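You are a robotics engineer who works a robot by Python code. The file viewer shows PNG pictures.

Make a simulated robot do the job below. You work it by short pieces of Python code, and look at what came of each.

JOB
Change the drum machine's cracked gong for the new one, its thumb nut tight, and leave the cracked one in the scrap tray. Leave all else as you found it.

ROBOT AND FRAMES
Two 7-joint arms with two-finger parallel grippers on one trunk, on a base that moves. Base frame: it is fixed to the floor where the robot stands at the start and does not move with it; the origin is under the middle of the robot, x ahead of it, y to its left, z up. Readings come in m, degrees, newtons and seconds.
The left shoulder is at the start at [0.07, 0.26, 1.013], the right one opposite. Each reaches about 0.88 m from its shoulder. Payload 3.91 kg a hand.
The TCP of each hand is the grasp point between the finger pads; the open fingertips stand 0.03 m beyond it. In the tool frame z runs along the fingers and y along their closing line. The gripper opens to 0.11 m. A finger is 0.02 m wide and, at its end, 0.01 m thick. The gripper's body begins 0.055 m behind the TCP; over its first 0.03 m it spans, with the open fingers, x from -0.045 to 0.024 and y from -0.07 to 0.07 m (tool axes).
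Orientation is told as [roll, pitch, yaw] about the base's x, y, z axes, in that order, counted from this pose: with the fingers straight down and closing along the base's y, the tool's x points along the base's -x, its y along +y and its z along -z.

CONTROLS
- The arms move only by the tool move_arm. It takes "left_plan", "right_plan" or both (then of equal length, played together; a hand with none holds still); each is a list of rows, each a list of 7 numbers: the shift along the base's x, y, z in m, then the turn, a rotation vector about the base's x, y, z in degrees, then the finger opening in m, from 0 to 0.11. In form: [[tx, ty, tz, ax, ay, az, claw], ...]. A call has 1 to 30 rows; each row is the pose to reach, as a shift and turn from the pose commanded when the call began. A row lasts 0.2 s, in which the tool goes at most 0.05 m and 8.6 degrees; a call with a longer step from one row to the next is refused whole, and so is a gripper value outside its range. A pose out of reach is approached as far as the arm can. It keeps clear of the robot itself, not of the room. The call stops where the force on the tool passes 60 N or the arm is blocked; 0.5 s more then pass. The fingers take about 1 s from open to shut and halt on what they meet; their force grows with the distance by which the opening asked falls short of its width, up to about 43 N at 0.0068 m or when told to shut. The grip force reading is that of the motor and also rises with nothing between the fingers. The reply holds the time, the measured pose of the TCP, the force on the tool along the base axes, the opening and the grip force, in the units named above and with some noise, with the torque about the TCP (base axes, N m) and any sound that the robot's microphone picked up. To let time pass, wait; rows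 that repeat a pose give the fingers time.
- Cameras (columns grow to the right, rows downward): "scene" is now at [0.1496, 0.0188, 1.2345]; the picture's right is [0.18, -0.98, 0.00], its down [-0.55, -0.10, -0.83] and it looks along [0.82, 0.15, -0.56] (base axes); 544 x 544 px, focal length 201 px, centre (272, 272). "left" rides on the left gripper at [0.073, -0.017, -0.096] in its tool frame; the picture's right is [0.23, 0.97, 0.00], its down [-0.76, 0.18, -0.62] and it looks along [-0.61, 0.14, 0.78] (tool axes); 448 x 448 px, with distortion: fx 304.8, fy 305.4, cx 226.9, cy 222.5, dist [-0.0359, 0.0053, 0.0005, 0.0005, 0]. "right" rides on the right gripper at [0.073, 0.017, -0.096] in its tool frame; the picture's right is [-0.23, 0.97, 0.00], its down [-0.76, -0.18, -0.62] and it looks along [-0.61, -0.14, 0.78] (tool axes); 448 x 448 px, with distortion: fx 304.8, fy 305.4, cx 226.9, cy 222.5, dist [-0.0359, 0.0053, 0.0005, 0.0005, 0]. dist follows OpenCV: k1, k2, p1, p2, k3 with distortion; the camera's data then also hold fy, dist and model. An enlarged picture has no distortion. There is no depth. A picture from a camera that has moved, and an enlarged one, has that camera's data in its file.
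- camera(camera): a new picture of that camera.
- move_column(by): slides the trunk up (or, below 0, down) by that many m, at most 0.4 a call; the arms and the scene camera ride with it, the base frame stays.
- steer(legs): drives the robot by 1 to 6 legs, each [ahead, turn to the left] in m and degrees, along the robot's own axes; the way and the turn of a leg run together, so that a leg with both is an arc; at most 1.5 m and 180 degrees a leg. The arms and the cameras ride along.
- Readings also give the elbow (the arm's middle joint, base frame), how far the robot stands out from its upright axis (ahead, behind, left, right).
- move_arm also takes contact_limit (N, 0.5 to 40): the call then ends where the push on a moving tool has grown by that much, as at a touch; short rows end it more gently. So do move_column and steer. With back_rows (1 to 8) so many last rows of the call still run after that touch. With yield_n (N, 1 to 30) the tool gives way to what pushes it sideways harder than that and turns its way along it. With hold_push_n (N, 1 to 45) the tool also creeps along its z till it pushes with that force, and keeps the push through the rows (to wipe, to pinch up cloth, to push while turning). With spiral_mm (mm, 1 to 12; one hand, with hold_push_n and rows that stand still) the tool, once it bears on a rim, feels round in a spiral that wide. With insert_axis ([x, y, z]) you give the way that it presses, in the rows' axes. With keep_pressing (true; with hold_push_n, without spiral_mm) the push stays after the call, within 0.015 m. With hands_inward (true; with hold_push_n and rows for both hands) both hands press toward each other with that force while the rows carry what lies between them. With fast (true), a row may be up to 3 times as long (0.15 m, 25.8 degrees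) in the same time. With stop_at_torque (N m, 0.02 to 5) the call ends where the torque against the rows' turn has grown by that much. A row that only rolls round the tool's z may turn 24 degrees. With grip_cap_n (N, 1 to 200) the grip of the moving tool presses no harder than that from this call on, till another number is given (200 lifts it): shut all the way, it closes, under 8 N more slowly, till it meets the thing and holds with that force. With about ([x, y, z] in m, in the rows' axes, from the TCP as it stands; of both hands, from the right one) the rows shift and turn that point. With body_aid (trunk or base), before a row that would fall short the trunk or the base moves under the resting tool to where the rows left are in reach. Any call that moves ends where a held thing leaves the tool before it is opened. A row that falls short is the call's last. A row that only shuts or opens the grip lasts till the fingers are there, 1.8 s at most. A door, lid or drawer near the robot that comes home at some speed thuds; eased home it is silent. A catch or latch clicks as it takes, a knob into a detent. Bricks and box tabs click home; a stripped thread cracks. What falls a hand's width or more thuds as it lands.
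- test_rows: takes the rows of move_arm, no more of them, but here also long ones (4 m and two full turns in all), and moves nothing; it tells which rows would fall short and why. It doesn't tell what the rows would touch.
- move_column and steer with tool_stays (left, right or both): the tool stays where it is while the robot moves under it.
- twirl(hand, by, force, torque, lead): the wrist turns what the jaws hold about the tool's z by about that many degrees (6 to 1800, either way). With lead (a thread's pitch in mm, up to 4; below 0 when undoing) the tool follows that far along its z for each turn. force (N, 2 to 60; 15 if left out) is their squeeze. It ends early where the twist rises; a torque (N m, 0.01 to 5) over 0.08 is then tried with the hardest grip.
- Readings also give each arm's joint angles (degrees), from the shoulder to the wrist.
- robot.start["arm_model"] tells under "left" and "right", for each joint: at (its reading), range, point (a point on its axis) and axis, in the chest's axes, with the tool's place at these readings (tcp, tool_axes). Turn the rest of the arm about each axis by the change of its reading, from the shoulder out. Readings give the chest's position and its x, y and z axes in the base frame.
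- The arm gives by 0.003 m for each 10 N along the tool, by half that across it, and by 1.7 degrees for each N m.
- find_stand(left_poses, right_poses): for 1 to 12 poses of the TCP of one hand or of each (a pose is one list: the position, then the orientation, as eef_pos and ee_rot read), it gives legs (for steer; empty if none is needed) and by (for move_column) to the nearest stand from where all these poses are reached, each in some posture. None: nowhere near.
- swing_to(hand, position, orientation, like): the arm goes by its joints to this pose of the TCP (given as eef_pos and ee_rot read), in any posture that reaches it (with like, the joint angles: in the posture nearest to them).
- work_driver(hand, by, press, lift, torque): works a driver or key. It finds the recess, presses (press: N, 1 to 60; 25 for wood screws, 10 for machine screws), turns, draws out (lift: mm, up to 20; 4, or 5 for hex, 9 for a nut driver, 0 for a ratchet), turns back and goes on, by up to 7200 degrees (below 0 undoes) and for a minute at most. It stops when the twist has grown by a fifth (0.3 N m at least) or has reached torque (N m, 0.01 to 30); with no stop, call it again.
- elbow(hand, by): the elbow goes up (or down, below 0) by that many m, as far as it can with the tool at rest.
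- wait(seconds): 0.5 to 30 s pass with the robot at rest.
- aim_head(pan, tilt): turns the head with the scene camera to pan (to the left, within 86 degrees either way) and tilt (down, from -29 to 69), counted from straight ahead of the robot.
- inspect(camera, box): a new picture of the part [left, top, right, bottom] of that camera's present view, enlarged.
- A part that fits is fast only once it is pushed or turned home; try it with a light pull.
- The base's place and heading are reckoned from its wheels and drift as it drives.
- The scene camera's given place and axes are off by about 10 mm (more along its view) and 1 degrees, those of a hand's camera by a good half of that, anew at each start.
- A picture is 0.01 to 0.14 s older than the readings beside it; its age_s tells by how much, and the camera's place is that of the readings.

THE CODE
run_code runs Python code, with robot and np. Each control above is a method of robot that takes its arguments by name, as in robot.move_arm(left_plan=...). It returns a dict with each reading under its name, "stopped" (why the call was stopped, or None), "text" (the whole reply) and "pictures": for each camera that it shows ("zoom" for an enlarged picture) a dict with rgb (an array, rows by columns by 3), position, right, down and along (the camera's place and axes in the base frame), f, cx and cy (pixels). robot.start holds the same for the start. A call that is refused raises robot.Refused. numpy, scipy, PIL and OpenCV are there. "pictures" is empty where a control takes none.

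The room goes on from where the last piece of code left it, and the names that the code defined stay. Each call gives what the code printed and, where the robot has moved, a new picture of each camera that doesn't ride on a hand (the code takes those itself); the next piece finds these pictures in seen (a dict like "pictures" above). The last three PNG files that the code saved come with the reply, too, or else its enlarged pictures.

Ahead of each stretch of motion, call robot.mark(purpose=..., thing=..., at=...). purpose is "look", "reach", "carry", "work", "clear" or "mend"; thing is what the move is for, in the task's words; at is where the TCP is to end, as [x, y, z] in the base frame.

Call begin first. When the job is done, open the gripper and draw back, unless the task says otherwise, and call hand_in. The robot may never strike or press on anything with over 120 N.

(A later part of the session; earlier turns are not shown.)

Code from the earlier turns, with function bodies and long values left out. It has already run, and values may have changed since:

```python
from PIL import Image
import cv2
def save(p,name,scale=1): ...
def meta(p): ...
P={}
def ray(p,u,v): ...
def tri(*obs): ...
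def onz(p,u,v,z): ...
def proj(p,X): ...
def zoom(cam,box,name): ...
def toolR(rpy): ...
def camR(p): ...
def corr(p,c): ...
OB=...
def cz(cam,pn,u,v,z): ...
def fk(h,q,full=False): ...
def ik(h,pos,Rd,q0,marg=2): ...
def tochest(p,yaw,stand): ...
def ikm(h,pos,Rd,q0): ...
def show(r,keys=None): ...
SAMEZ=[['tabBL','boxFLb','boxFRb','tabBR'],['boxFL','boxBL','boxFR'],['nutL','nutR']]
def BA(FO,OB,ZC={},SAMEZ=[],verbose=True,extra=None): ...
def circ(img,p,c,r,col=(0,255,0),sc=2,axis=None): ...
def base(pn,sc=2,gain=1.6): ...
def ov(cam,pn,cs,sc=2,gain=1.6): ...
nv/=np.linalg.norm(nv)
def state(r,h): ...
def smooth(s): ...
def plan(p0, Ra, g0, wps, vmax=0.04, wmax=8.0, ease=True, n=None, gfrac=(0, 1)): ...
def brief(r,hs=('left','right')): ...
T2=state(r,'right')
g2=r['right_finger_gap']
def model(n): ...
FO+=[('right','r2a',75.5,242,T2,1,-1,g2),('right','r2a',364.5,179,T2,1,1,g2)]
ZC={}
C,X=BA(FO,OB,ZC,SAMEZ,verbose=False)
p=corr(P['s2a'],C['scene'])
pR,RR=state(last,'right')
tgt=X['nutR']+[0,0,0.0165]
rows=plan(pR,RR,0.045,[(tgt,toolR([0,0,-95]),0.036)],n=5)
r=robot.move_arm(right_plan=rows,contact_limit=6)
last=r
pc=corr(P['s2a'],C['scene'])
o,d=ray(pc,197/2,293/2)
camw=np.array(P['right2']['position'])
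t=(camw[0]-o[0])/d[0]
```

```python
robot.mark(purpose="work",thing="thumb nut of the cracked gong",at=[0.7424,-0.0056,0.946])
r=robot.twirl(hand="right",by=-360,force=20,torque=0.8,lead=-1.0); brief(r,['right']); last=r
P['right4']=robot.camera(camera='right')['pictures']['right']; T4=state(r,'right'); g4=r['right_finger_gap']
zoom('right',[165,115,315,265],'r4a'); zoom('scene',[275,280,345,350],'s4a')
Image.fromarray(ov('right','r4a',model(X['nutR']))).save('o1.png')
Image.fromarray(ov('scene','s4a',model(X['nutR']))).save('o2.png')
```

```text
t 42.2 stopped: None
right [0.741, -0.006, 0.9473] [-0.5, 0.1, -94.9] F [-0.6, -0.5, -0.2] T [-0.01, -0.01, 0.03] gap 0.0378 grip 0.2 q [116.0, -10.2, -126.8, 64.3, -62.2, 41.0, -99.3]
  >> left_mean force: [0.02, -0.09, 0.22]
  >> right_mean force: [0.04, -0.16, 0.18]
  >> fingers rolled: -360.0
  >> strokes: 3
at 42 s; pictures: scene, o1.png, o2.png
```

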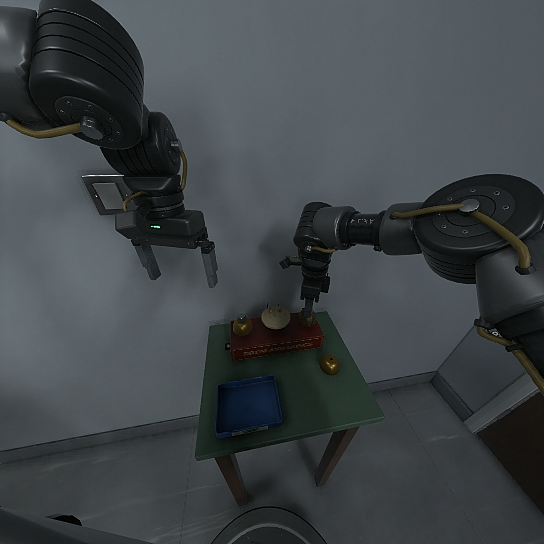

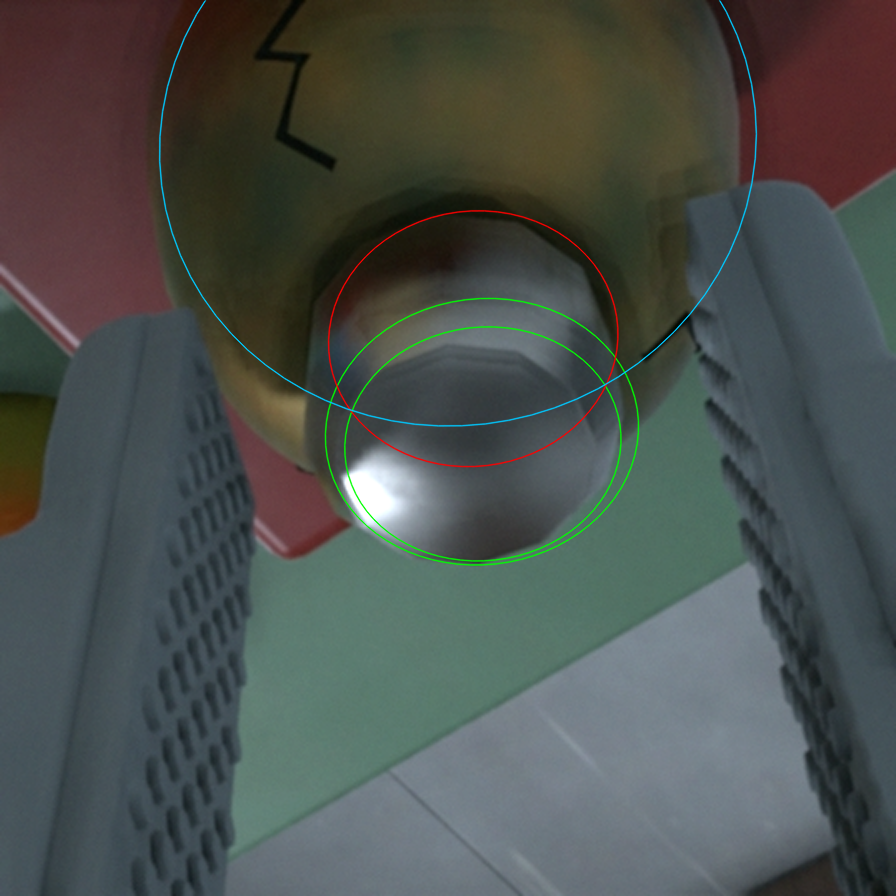

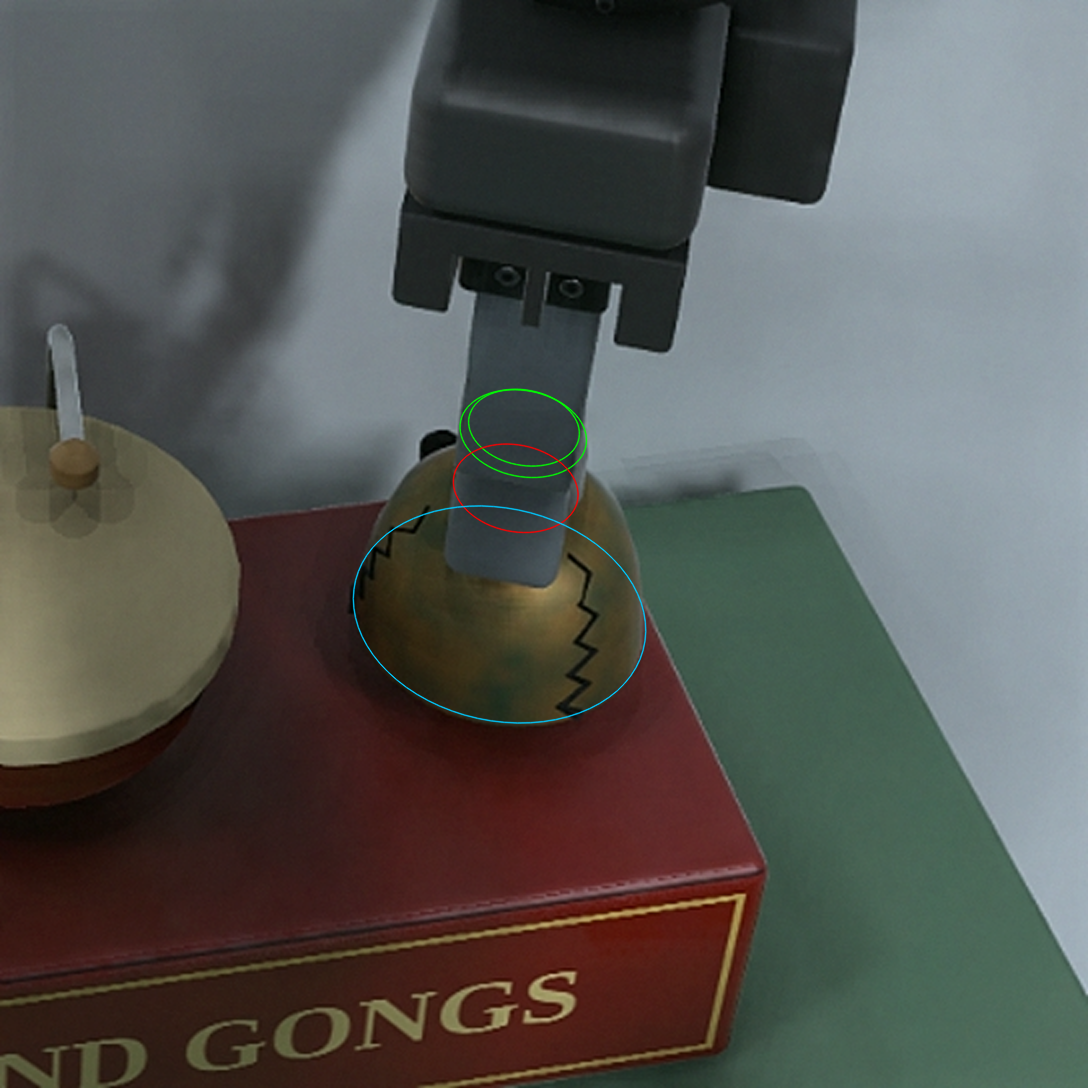

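```python
r=robot.twirl(hand="right",by=-1800,force=20,torque=0.8,lead=-1.0); brief(r,['right']); last=r
P['right5']=robot.camera(camera='right')['pictures']['right']; T5=state(r,'right'); g5=r['right_finger_gap']
uv=proj(corr(P['right5'],C['right']),X['nutR']); print(uv)
zoom('right',[165,115,315,265],'r5a'); zoom('scene',[275,280,345,350],'s5a')
Image.fromarray(ov('right','r5a',model(X['nutR']))).save('o1.png')
Image.fromarray(ov('scene','s5a',[])).save('o2.png')
```

```text
t 113.0 stopped: None
right [0.741, -0.0055, 0.9492] [-0.9, 0.4, -24.6] F [0.1, 0.4, 0.0] T [-0.01, 0.04, -0.02] gap 0.0378 grip 0.1 q [122.2, -13.8, -141.3, 69.4, -41.1, 48.9, -155.6]
  >> left_mean force: [0.06, 0.0, 0.09]
  >> right_mean force: [-0.27, -0.19, 0.01]
  >> fingers rolled: -970.0
  >> strokes: 6
[244.40729944 190.29027034]
at 113 s; pictures: scene, o1.png, o2.png
```

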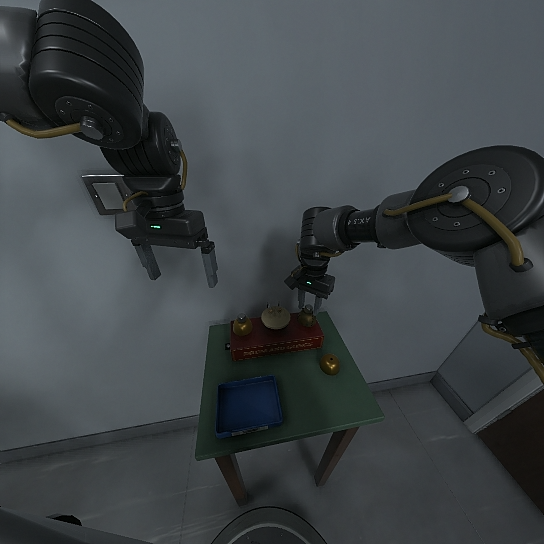

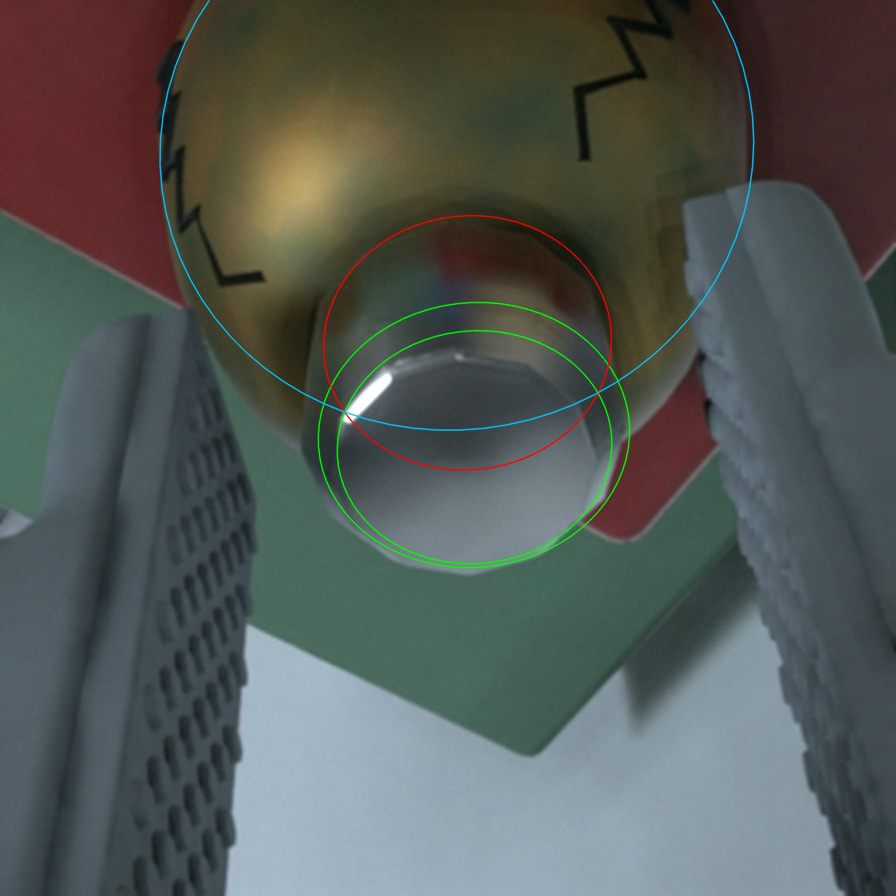

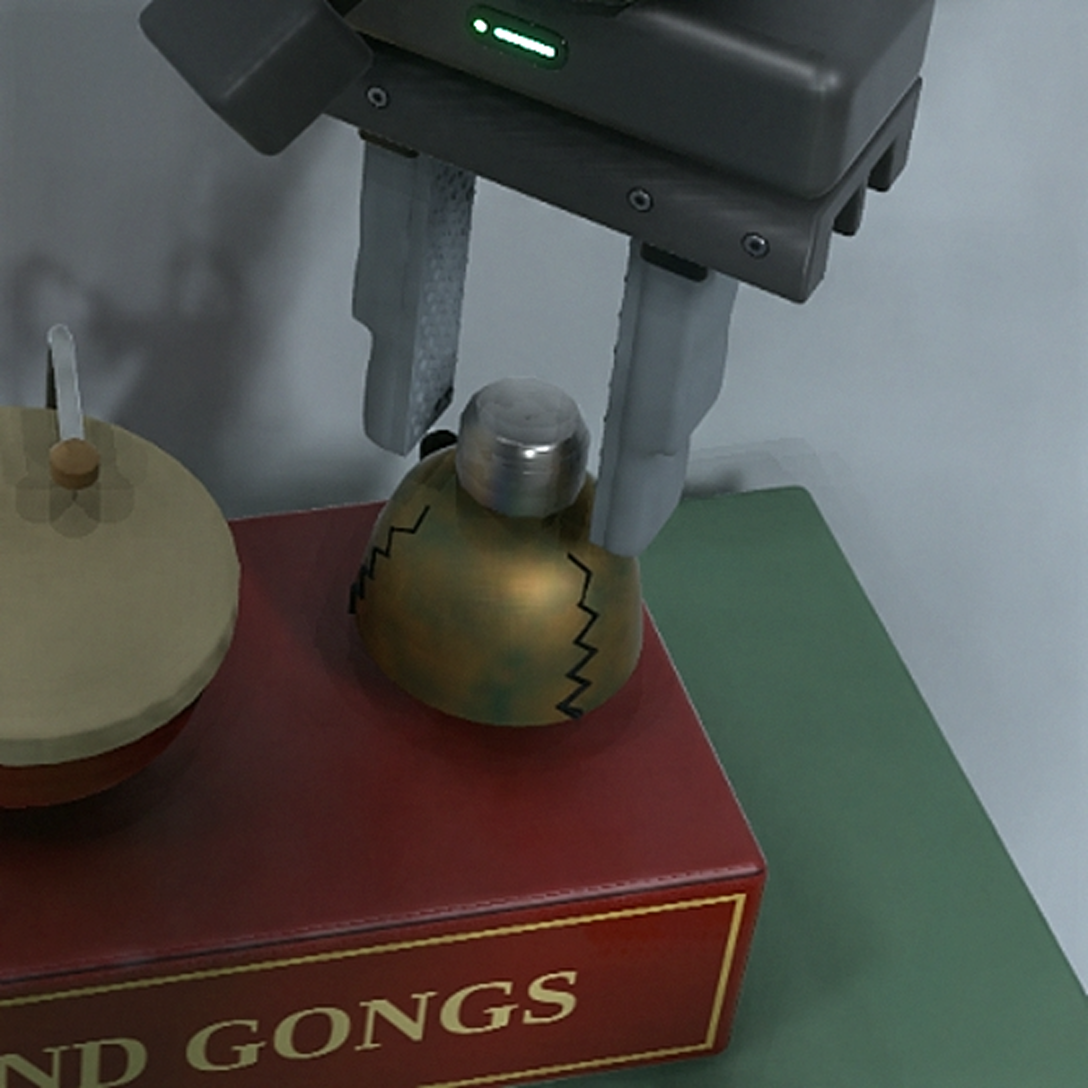

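```python
r=robot.twirl(hand="right",by=-1080,force=20,torque=0.8,lead=-1.0); print(r['text']); last=r
P['right6']=robot.camera(camera='right')['pictures']['right']; T6=state(r,'right'); g6=r['right_finger_gap']
zoom('right',[165,115,315,265],'r6a'); zoom('scene',[275,280,345,350],'s6a')
Image.fromarray(ov('right','r6a',model(X['nutR']))).save('o1.png')
Image.fromarray(ov('scene','s6a',[])).save('o2.png')
```

```text
time_s: 179.3
left_eef_pos: [0.5602, 0.2431, 1.1536]
left_ee_rot: [0.1, -0.1, -0.2]
left_contact_force: [-0.4, -0.1, -0.5]
left_mean force: [-0.12, -0.1, 0.27]
left_wrist_torque: [-0.01, 0.02, 0.0]
left_finger_gap: 0.1101
left_gripper_force: 0.2
left_joint angles: [148.0, 32.8, -111.8, 113.7, -83.4, 48.2, 164.2]
left_elbow: [0.4037, 0.4399, 1.3895]
right_eef_pos: [0.7409, -0.004, 0.9514]
right_ee_rot: [0.4, -1.1, -137.4]
right_contact_force: [0.1, 0.4, -0.5]
right_mean force: [0.58, -0.47, -0.5]
right_wrist_torque: [0.0, -0.03, -0.01]
right_finger_gap: 0.0369
right_gripper_force: 0.1
right_joint angles: [113.8, -10.7, -121.4, 60.0, -71.4, 38.2, -62.8]
right_elbow: [0.557, -0.1656, 1.2471]
trunk travel left (down, up): [-0.623, 0.317]
robot x, y, heading: [0.1429, -0.0012, -0.1]
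stands out: [0.688, 0.284, 0.515, 0.326]
chest position: [0.145, 0.0003, 1.1142]
chest axes: [[1.0, -0.0042, -0.0001], [0.0042, 1.0, -0.0002], [0.0001, 0.0002, 1.0]]
head pan, tilt: [10.7, 33.9]
fingers rolled: -607.0
strokes: 6
at 179 s; pictures: scene, o1.png, o2.png
```

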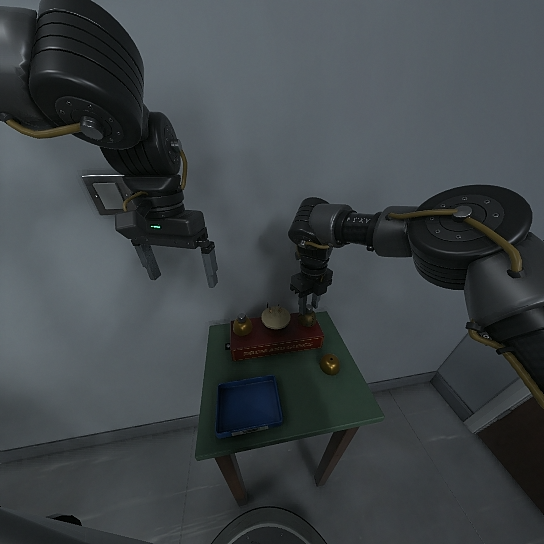

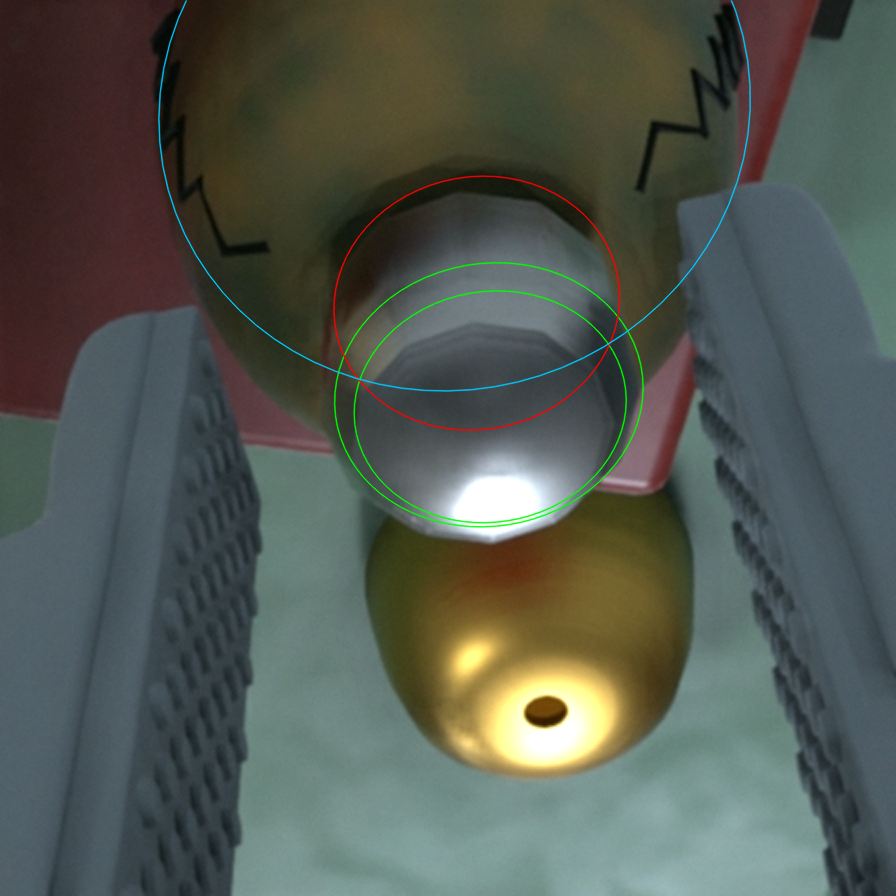

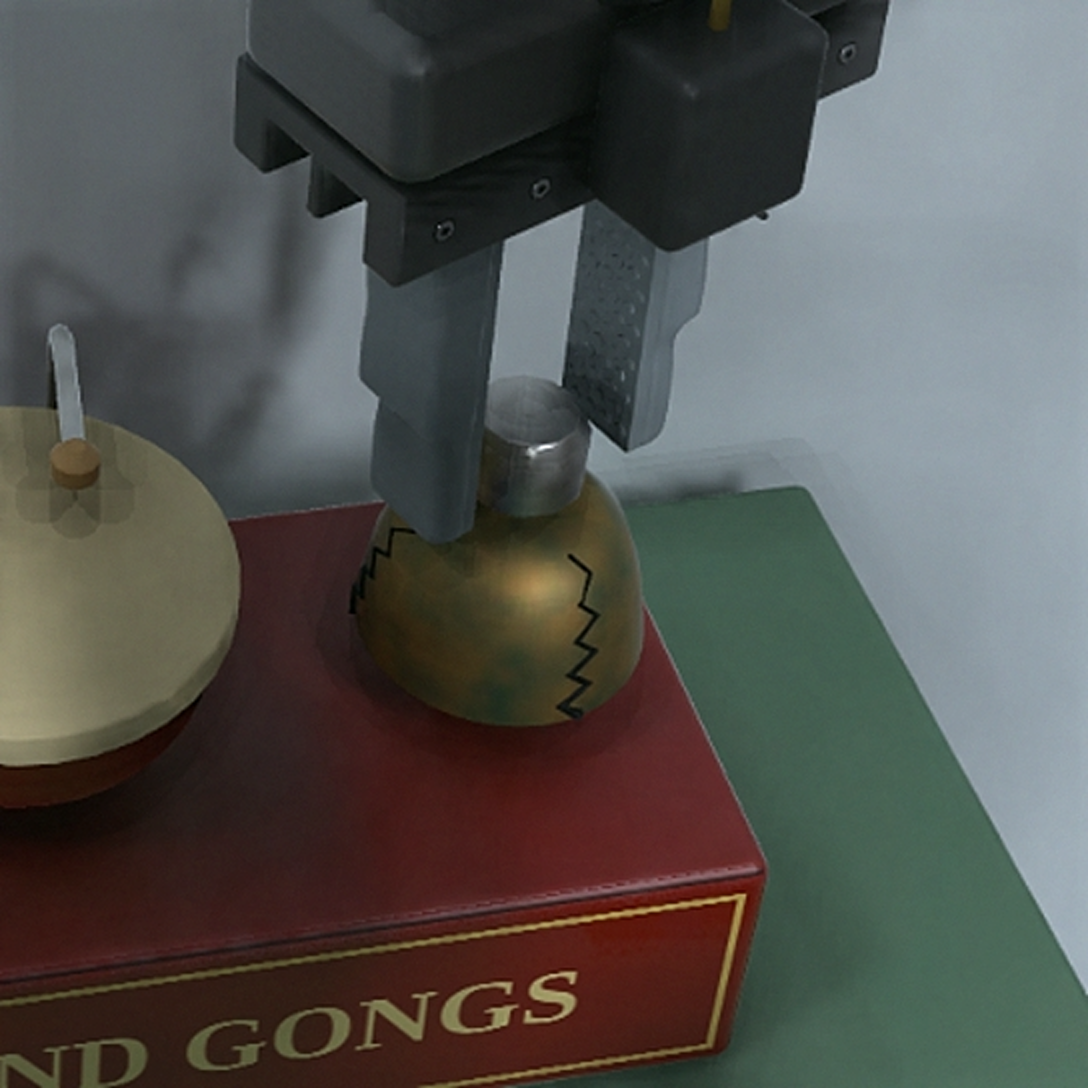

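```python
def ovc(pn,c,cam='right'): return ov(cam,pn,[(c,0.0105),(c-[0,0,0.002],0.0122),(c-[0,0,0.016],0.0122,(255,0,0))])
OB['crack2']+=[('right','r3a',162.5,91.5),('right','r4a',167.5,82),('right','r5a',292,80),('right','r6a',133.5,123)]
OB['crack1']+=[('right','r5a',131.5,138),('scene','s5a',284.5,277)]
OB['crack2']+=[('scene','s5a',214,254)]
OB['boxFR']+=[('right','r3a',141,286),('right','r4a',145,278),('right','r6a',331,246)]
OB['hole']+=[('right','r6a',273,355.5)]
OB['tabBR']+=[('right','r5a',265,378)]
OB['boxBR']+=[('right','r5a',313,271)]
OB['nutR']+=[('right','r3a',229,232.5,0.5)]
OB['nutUp']=[('right','r5a',233,231,0.5),('right','r6a',243.5,215.5,0.5),('scene','s5a',262.5,204,0.5)]
FO+=[('right','r5a',95.5,155,T5,1,-1,g5),('right','r5a',341.5,101,T5,1,1,g5),('scene','s5a',204,228,T5,1,1,g5),('scene','s5a',295,271,T5,1,-1,g5),('scene','s6a',313,225.5,T6,-1,1,g6)]
C,X=BA(FO,OB,ZC,SAMEZ)
Image.fromarray(np.hstack([ovc('r5a',X['nutUp']),ovc('r6a',X['nutUp'])])).save('o1.png')
for T in (T5,T6): print(T[1].T@(X['nutUp']-T[0]))
```

```text
scene [  0.3 -11.  -13.1] [ 0.05 -0.61 -0.36]
left [  3.4 -12.1   6. ] [0.47 0.17 0.17]
right [-8.6  2.4 -0.8] [-0.09  0.44  0.1 ]
hw,tz 0.0097 0.03 od [ 0.0003  0.0006 -0.0008]
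nutL [0.6716 0.1813 0.9284]
screw [0.655  0.2305 0.802 ]
boxFL [0.6075 0.1977 0.8572]
boxBL [0.7081 0.2365 0.8569]
boxFLb [0.6083 0.1975 0.8003]
tabBL [0.7204 0.326  0.7996]
hole [ 0.6492 -0.0828  0.8326]
lab1 [0.462  0.0593 0.8071]
lab2 [0.464  0.0606 0.8214]
nutR [ 0.7419 -0.0064  0.9293]
boxFR [ 0.7053 -0.061   0.8566]
boxFRb [ 0.7066 -0.0612  0.8   ]
tabBR [ 0.8745 -0.0812  0.7977]
crack1 [ 0.7287 -0.0169  0.9096]
crack2 [0.7363 0.0103 0.9098]
hamL [0.7069 0.1955 0.8865]
boxBR [ 0.8051 -0.023   0.8564]
nutUp [ 0.7417 -0.006   0.9327]
[('zrf1', array([-0.4, -1.2])), ('zsa', array([-1.3, -0.5])), ('r2a', array([-1.1,  1.2])), ('r5a', array([-1.7,  0.4])), ('crack2', 'r4a', array([1.3, 0.1]))]
[-0.00090148  0.0001043   0.01652026]
[-0.00042051  0.00182582  0.01875048]
at 179 s; pictures: o1.png
```

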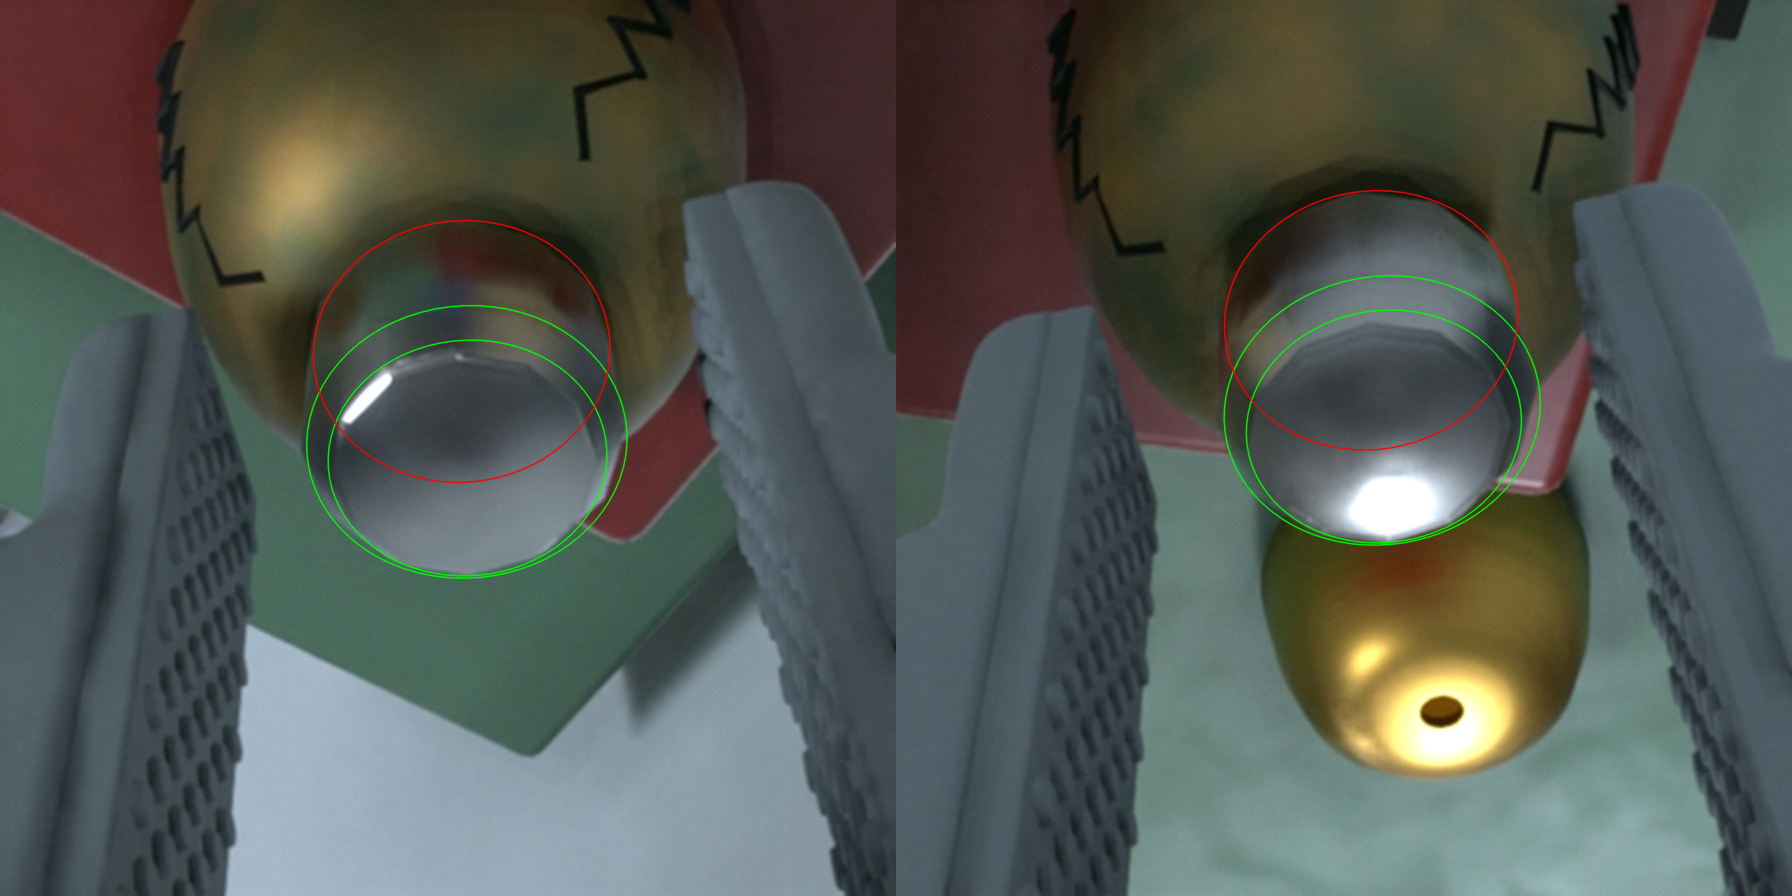

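```python
post=np.array([0.7418,-0.0061])
robot.mark(purpose="reach",thing="thumb nut",at=[0.7418,-0.0061,0.949])
pR,RR=state(last,'right')
tgt=np.array([*post,0.949])
rows=plan(pR,RR,0.037,[(tgt,toolR([0,0,-137.4]),0.032)],n=2)
rows+=[rows[-1][:6]+[0.0]]
r=robot.move_arm(right_plan=rows,grip_cap_n=20); brief(r,['right']); last=r
Tg=state(r,'right')
robot.mark(purpose="carry",thing="thumb nut",at=[0.7418,-0.0061,0.975])
rows=[[0,0,z,0,0,0,0] for z in (0.002,0.005,0.009,0.014,0.02,0.026)]
r=robot.move_arm(right_plan=rows,contact_limit=6); brief(r,['right']); last=r
P['right7']=robot.camera(camera='right')['pictures']['right']; T7=state(r,'right'); g7=r['right_finger_gap']
zoom('right',[165,85,315,235],'r7a'); zoom('scene',[275,280,345,350],'s7a')
Image.fromarray(ov('right','r7a',[])).save('o1.png')
Image.fromarray(ov('scene','s7a',[])).save('o2.png')
```

```text
t 181.1 stopped: None
right [0.7409, -0.0071, 0.9497] [-0.4, -0.1, -137.3] F [-1.8, 1.8, 0.7] T [-0.02, -0.03, -0.04] gap 0.0244 grip 17.0 q [113.5, -9.1, -120.1, 61.8, -70.5, 36.6, -62.0]
  >> right joints allow a turn about the tool's z of: [240.0, -130.0]
t 182.2 stopped: stopped in row 3 (right hand): the force on the tool changed by as much as was asked; the commanded pose now lies on the row's line, as far along as the tool got
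right [0.7408, -0.0072, 0.9498] [-0.3, -0.1, -137.2] F [-0.8, 0.7, 0.6] T [-0.02, 0.01, 0.0] gap 0.0241 grip 20.7 q [113.5, -9.3, -120.2, 61.6, -70.6, 36.6, -62.1]
  >> right joints allow a turn about the tool's z of: [240.0, -130.0]
  >> stopped in row 3 (right hand): the force on the tool changed by as much as was asked; the commanded pose now lies on the row's line, as far along as the tool got
at 182 s; pictures: scene, o1.png, o2.png
```

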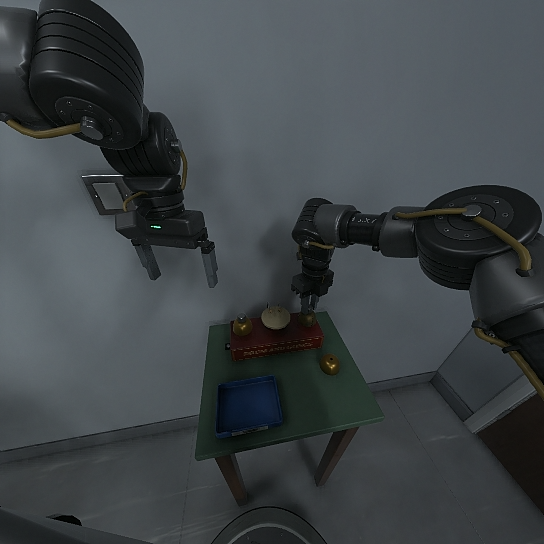

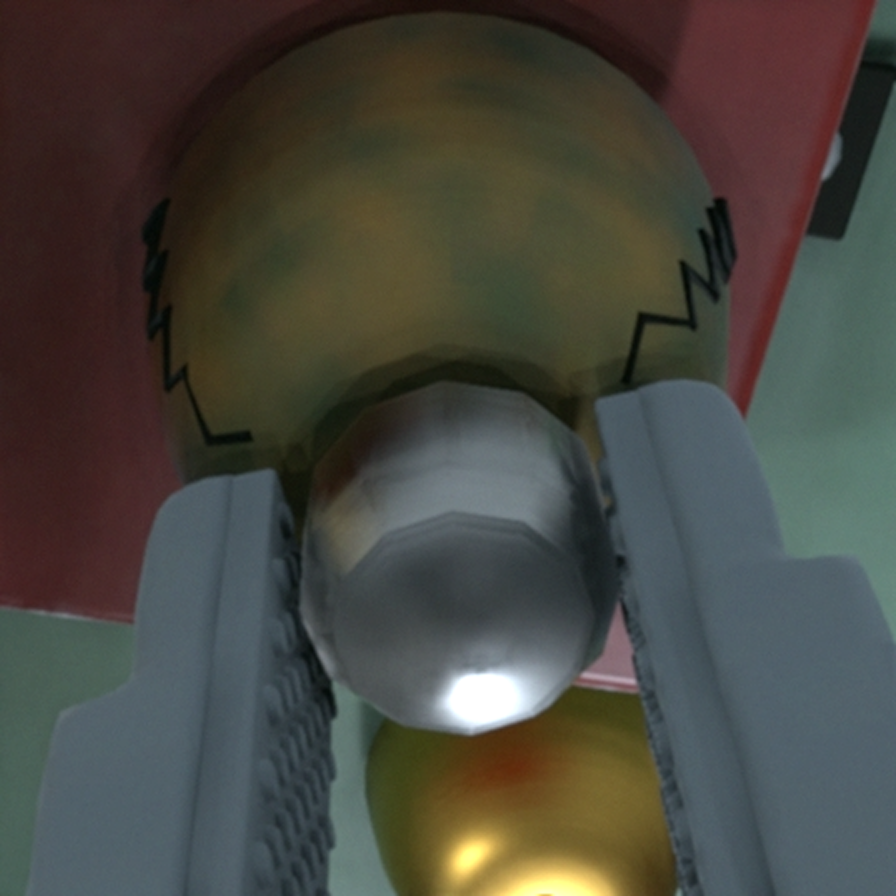

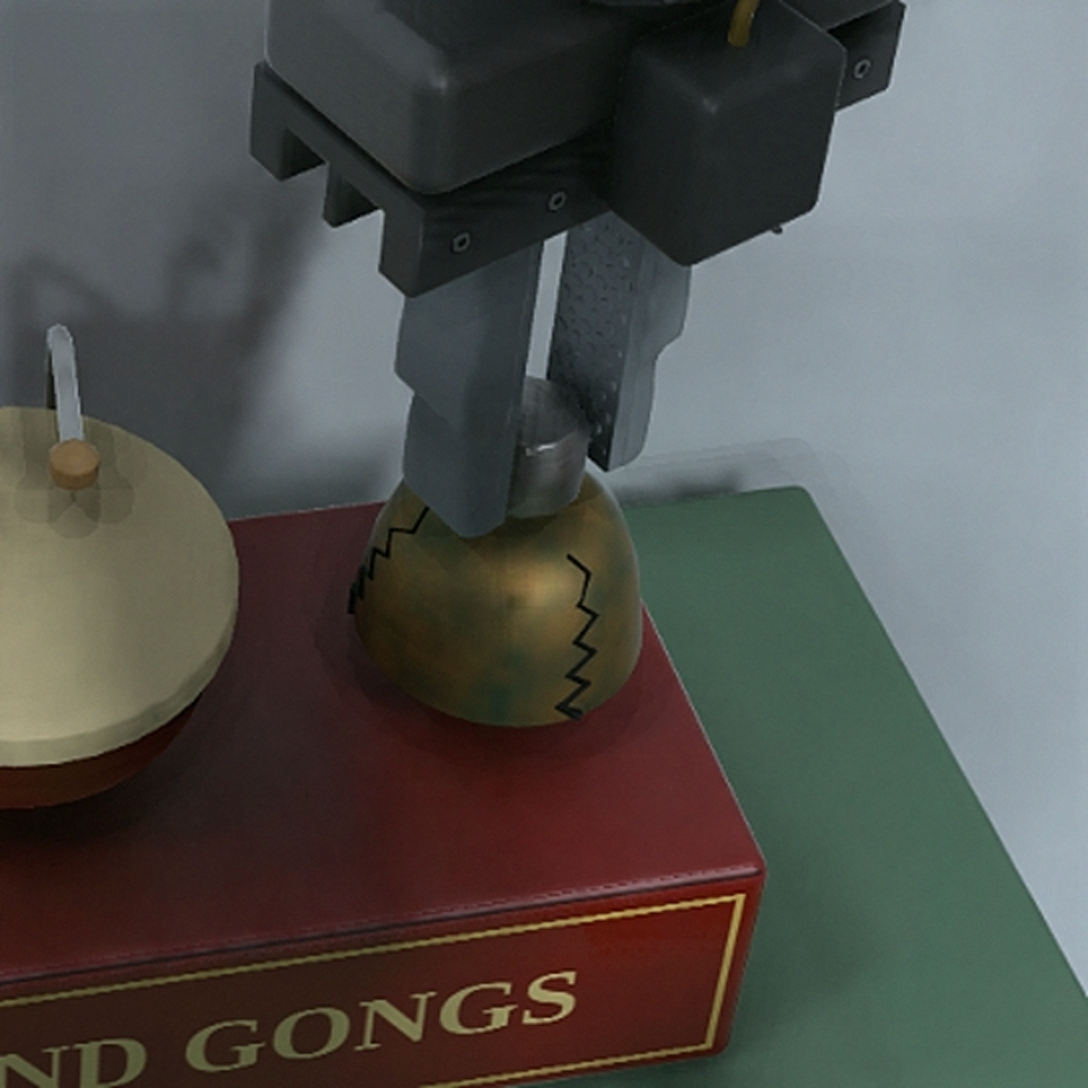

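```python
ims=[]
for pn in ('s1b','s2a','s5a','s6a','s7a'):
    p=corr(P[pn],C['scene']); 
    # resample into a common virtual view around the nut
    ref=corr(P['s5a'],C['scene']); 
    uv=proj(p,[*post,0.92]); s=p['f']/ref['f']
    k=4.0/s
    M=np.array([[k,0,210-k*uv[0]],[0,k,260-k*uv[1]]])
    im=cv2.warpAffine(np.clip(np.asarray(P[pn]['rgb'])*2.0,0,255).astype(np.uint8),M,(420,480),flags=cv2.INTER_CUBIC)
    for y in range(0,480,40): im[y,::6]=(0,255,0)
    ims.append(im)
Image.fromarray(np.hstack(ims[0:1]+ims[2:])).save('o1.png')
```

```text
at 182 s; pictures: o1.png
```

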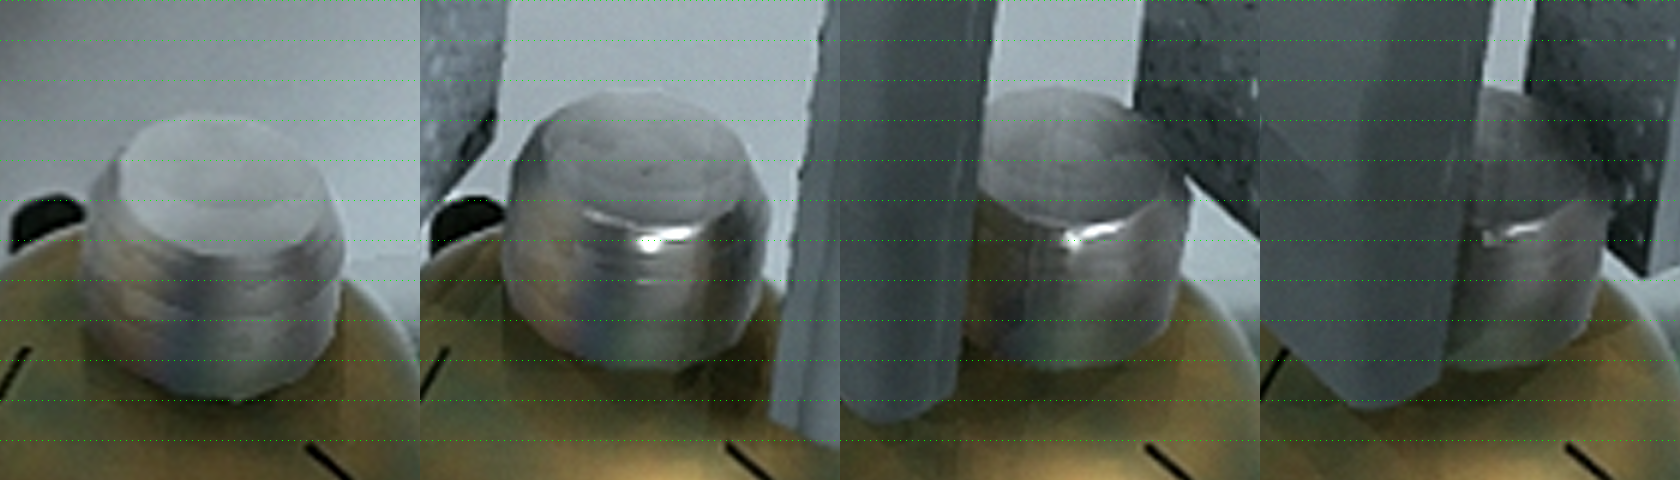

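```python
robot.mark(purpose="work",thing="thumb nut",at=[0.7412,-0.0066,0.951])
rows=[[0.0002,0.0003,0.0015*min(1,(i+1)/3)+0.0003*(i+1)/7,0,0,15*(i+1),0] for i in range(7)]
r=robot.move_arm(right_plan=rows,stop_at_torque=0.4,grip_cap_n=30); brief(r,['right']); last=r
P['right8']=robot.camera(camera='right')['pictures']['right']; T8=state(r,'right'); g8=r['right_finger_gap']
zoom('right',[165,85,315,235],'r8a'); zoom('scene',[275,280,345,350],'s8a')
Image.fromarray(ov('right','r8a',[])).save('o1.png')
Image.fromarray(ov('scene','s8a',[])).save('o2.png')
```

```text
t 184.4 stopped: None
right [0.7405, -0.0073, 0.9511] [-0.2, 0.0, -32.6] F [1.8, -0.4, -0.1] T [0.03, -0.07, -0.21] gap 0.0238 grip 23.0 q [119.7, -11.5, -133.8, 67.6, -52.2, 44.9, -154.8]
  >> right joints allow a turn about the tool's z of: [340.0, -30.0]
at 184 s; pictures: scene, o1.png, o2.png
```

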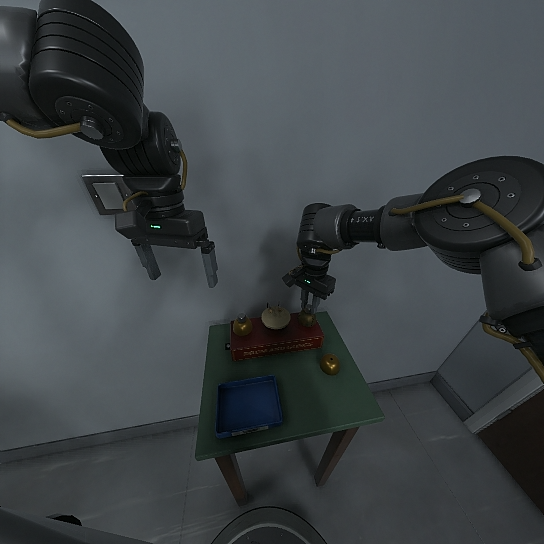

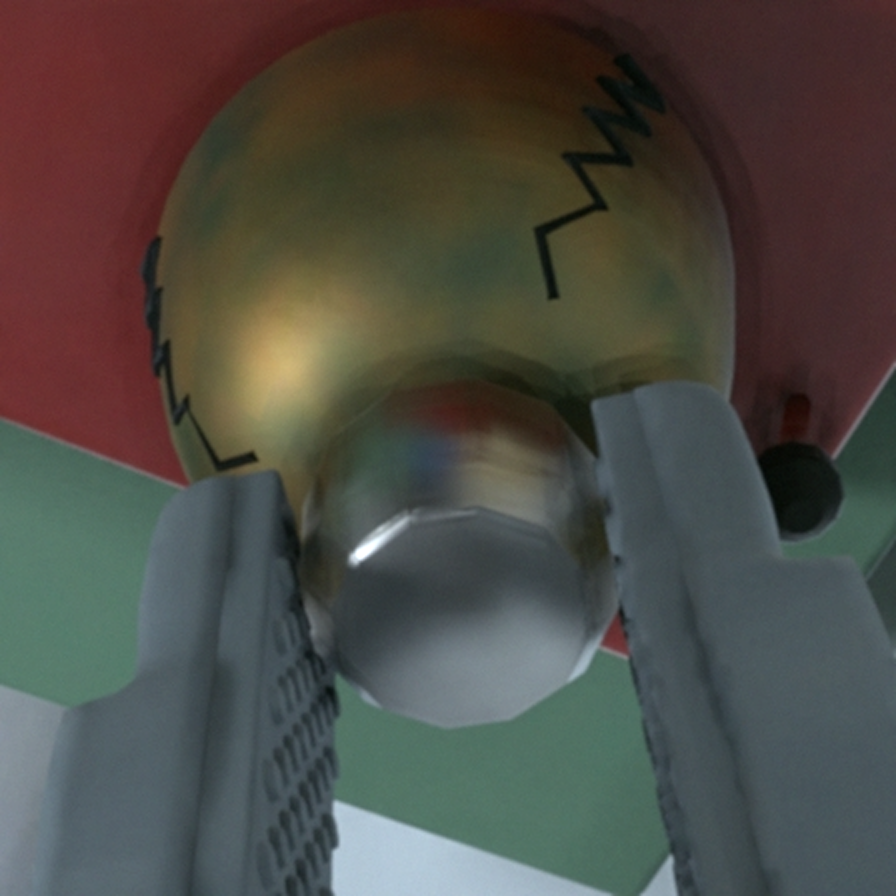

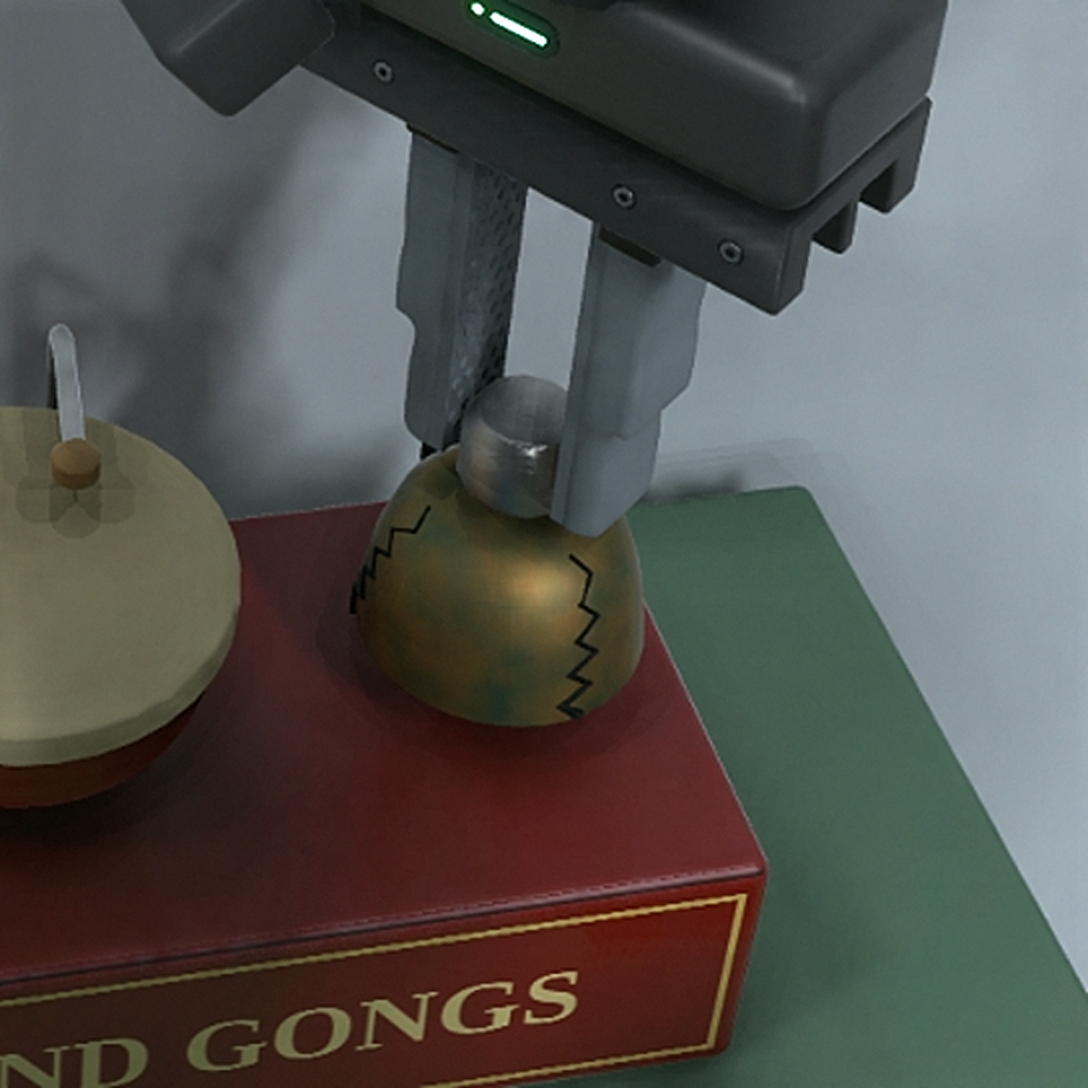

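```python
rows=[[0,0,0,0,0,0,0]]+[[0,0,0,0,0,a,0] for a in (6,13,20)]
r=robot.move_arm(right_plan=rows,stop_at_torque=0.6,grip_cap_n=200); brief(r,['right']); last=r
P['right9']=robot.camera(camera='right')['pictures']['right']; T9=state(r,'right'); g9=r['right_finger_gap']
zoom('right',[165,85,315,235],'r9a'); zoom('scene',[275,280,345,350],'s9a')
Image.fromarray(np.hstack([ov('right','r8a',[],gain=2),ov('right','r9a',[],gain=2)])).save('o1.png')
Image.fromarray(ov('scene','s9a',[])).save('o2.png')
```

```text
t 186.1 stopped: None
right [0.7415, -0.0065, 0.9516] [-0.1, 0.0, -12.7] F [1.2, 4.0, -0.7] T [-0.01, -0.07, -0.3] gap 0.0235 grip 43.2 q [121.6, -12.2, -137.7, 69.8, -45.6, 46.3, -170.1]
  >> right joints allow a turn about the tool's z of: [360.0, -10.0]
at 186 s; pictures: scene, o1.png, o2.png
```

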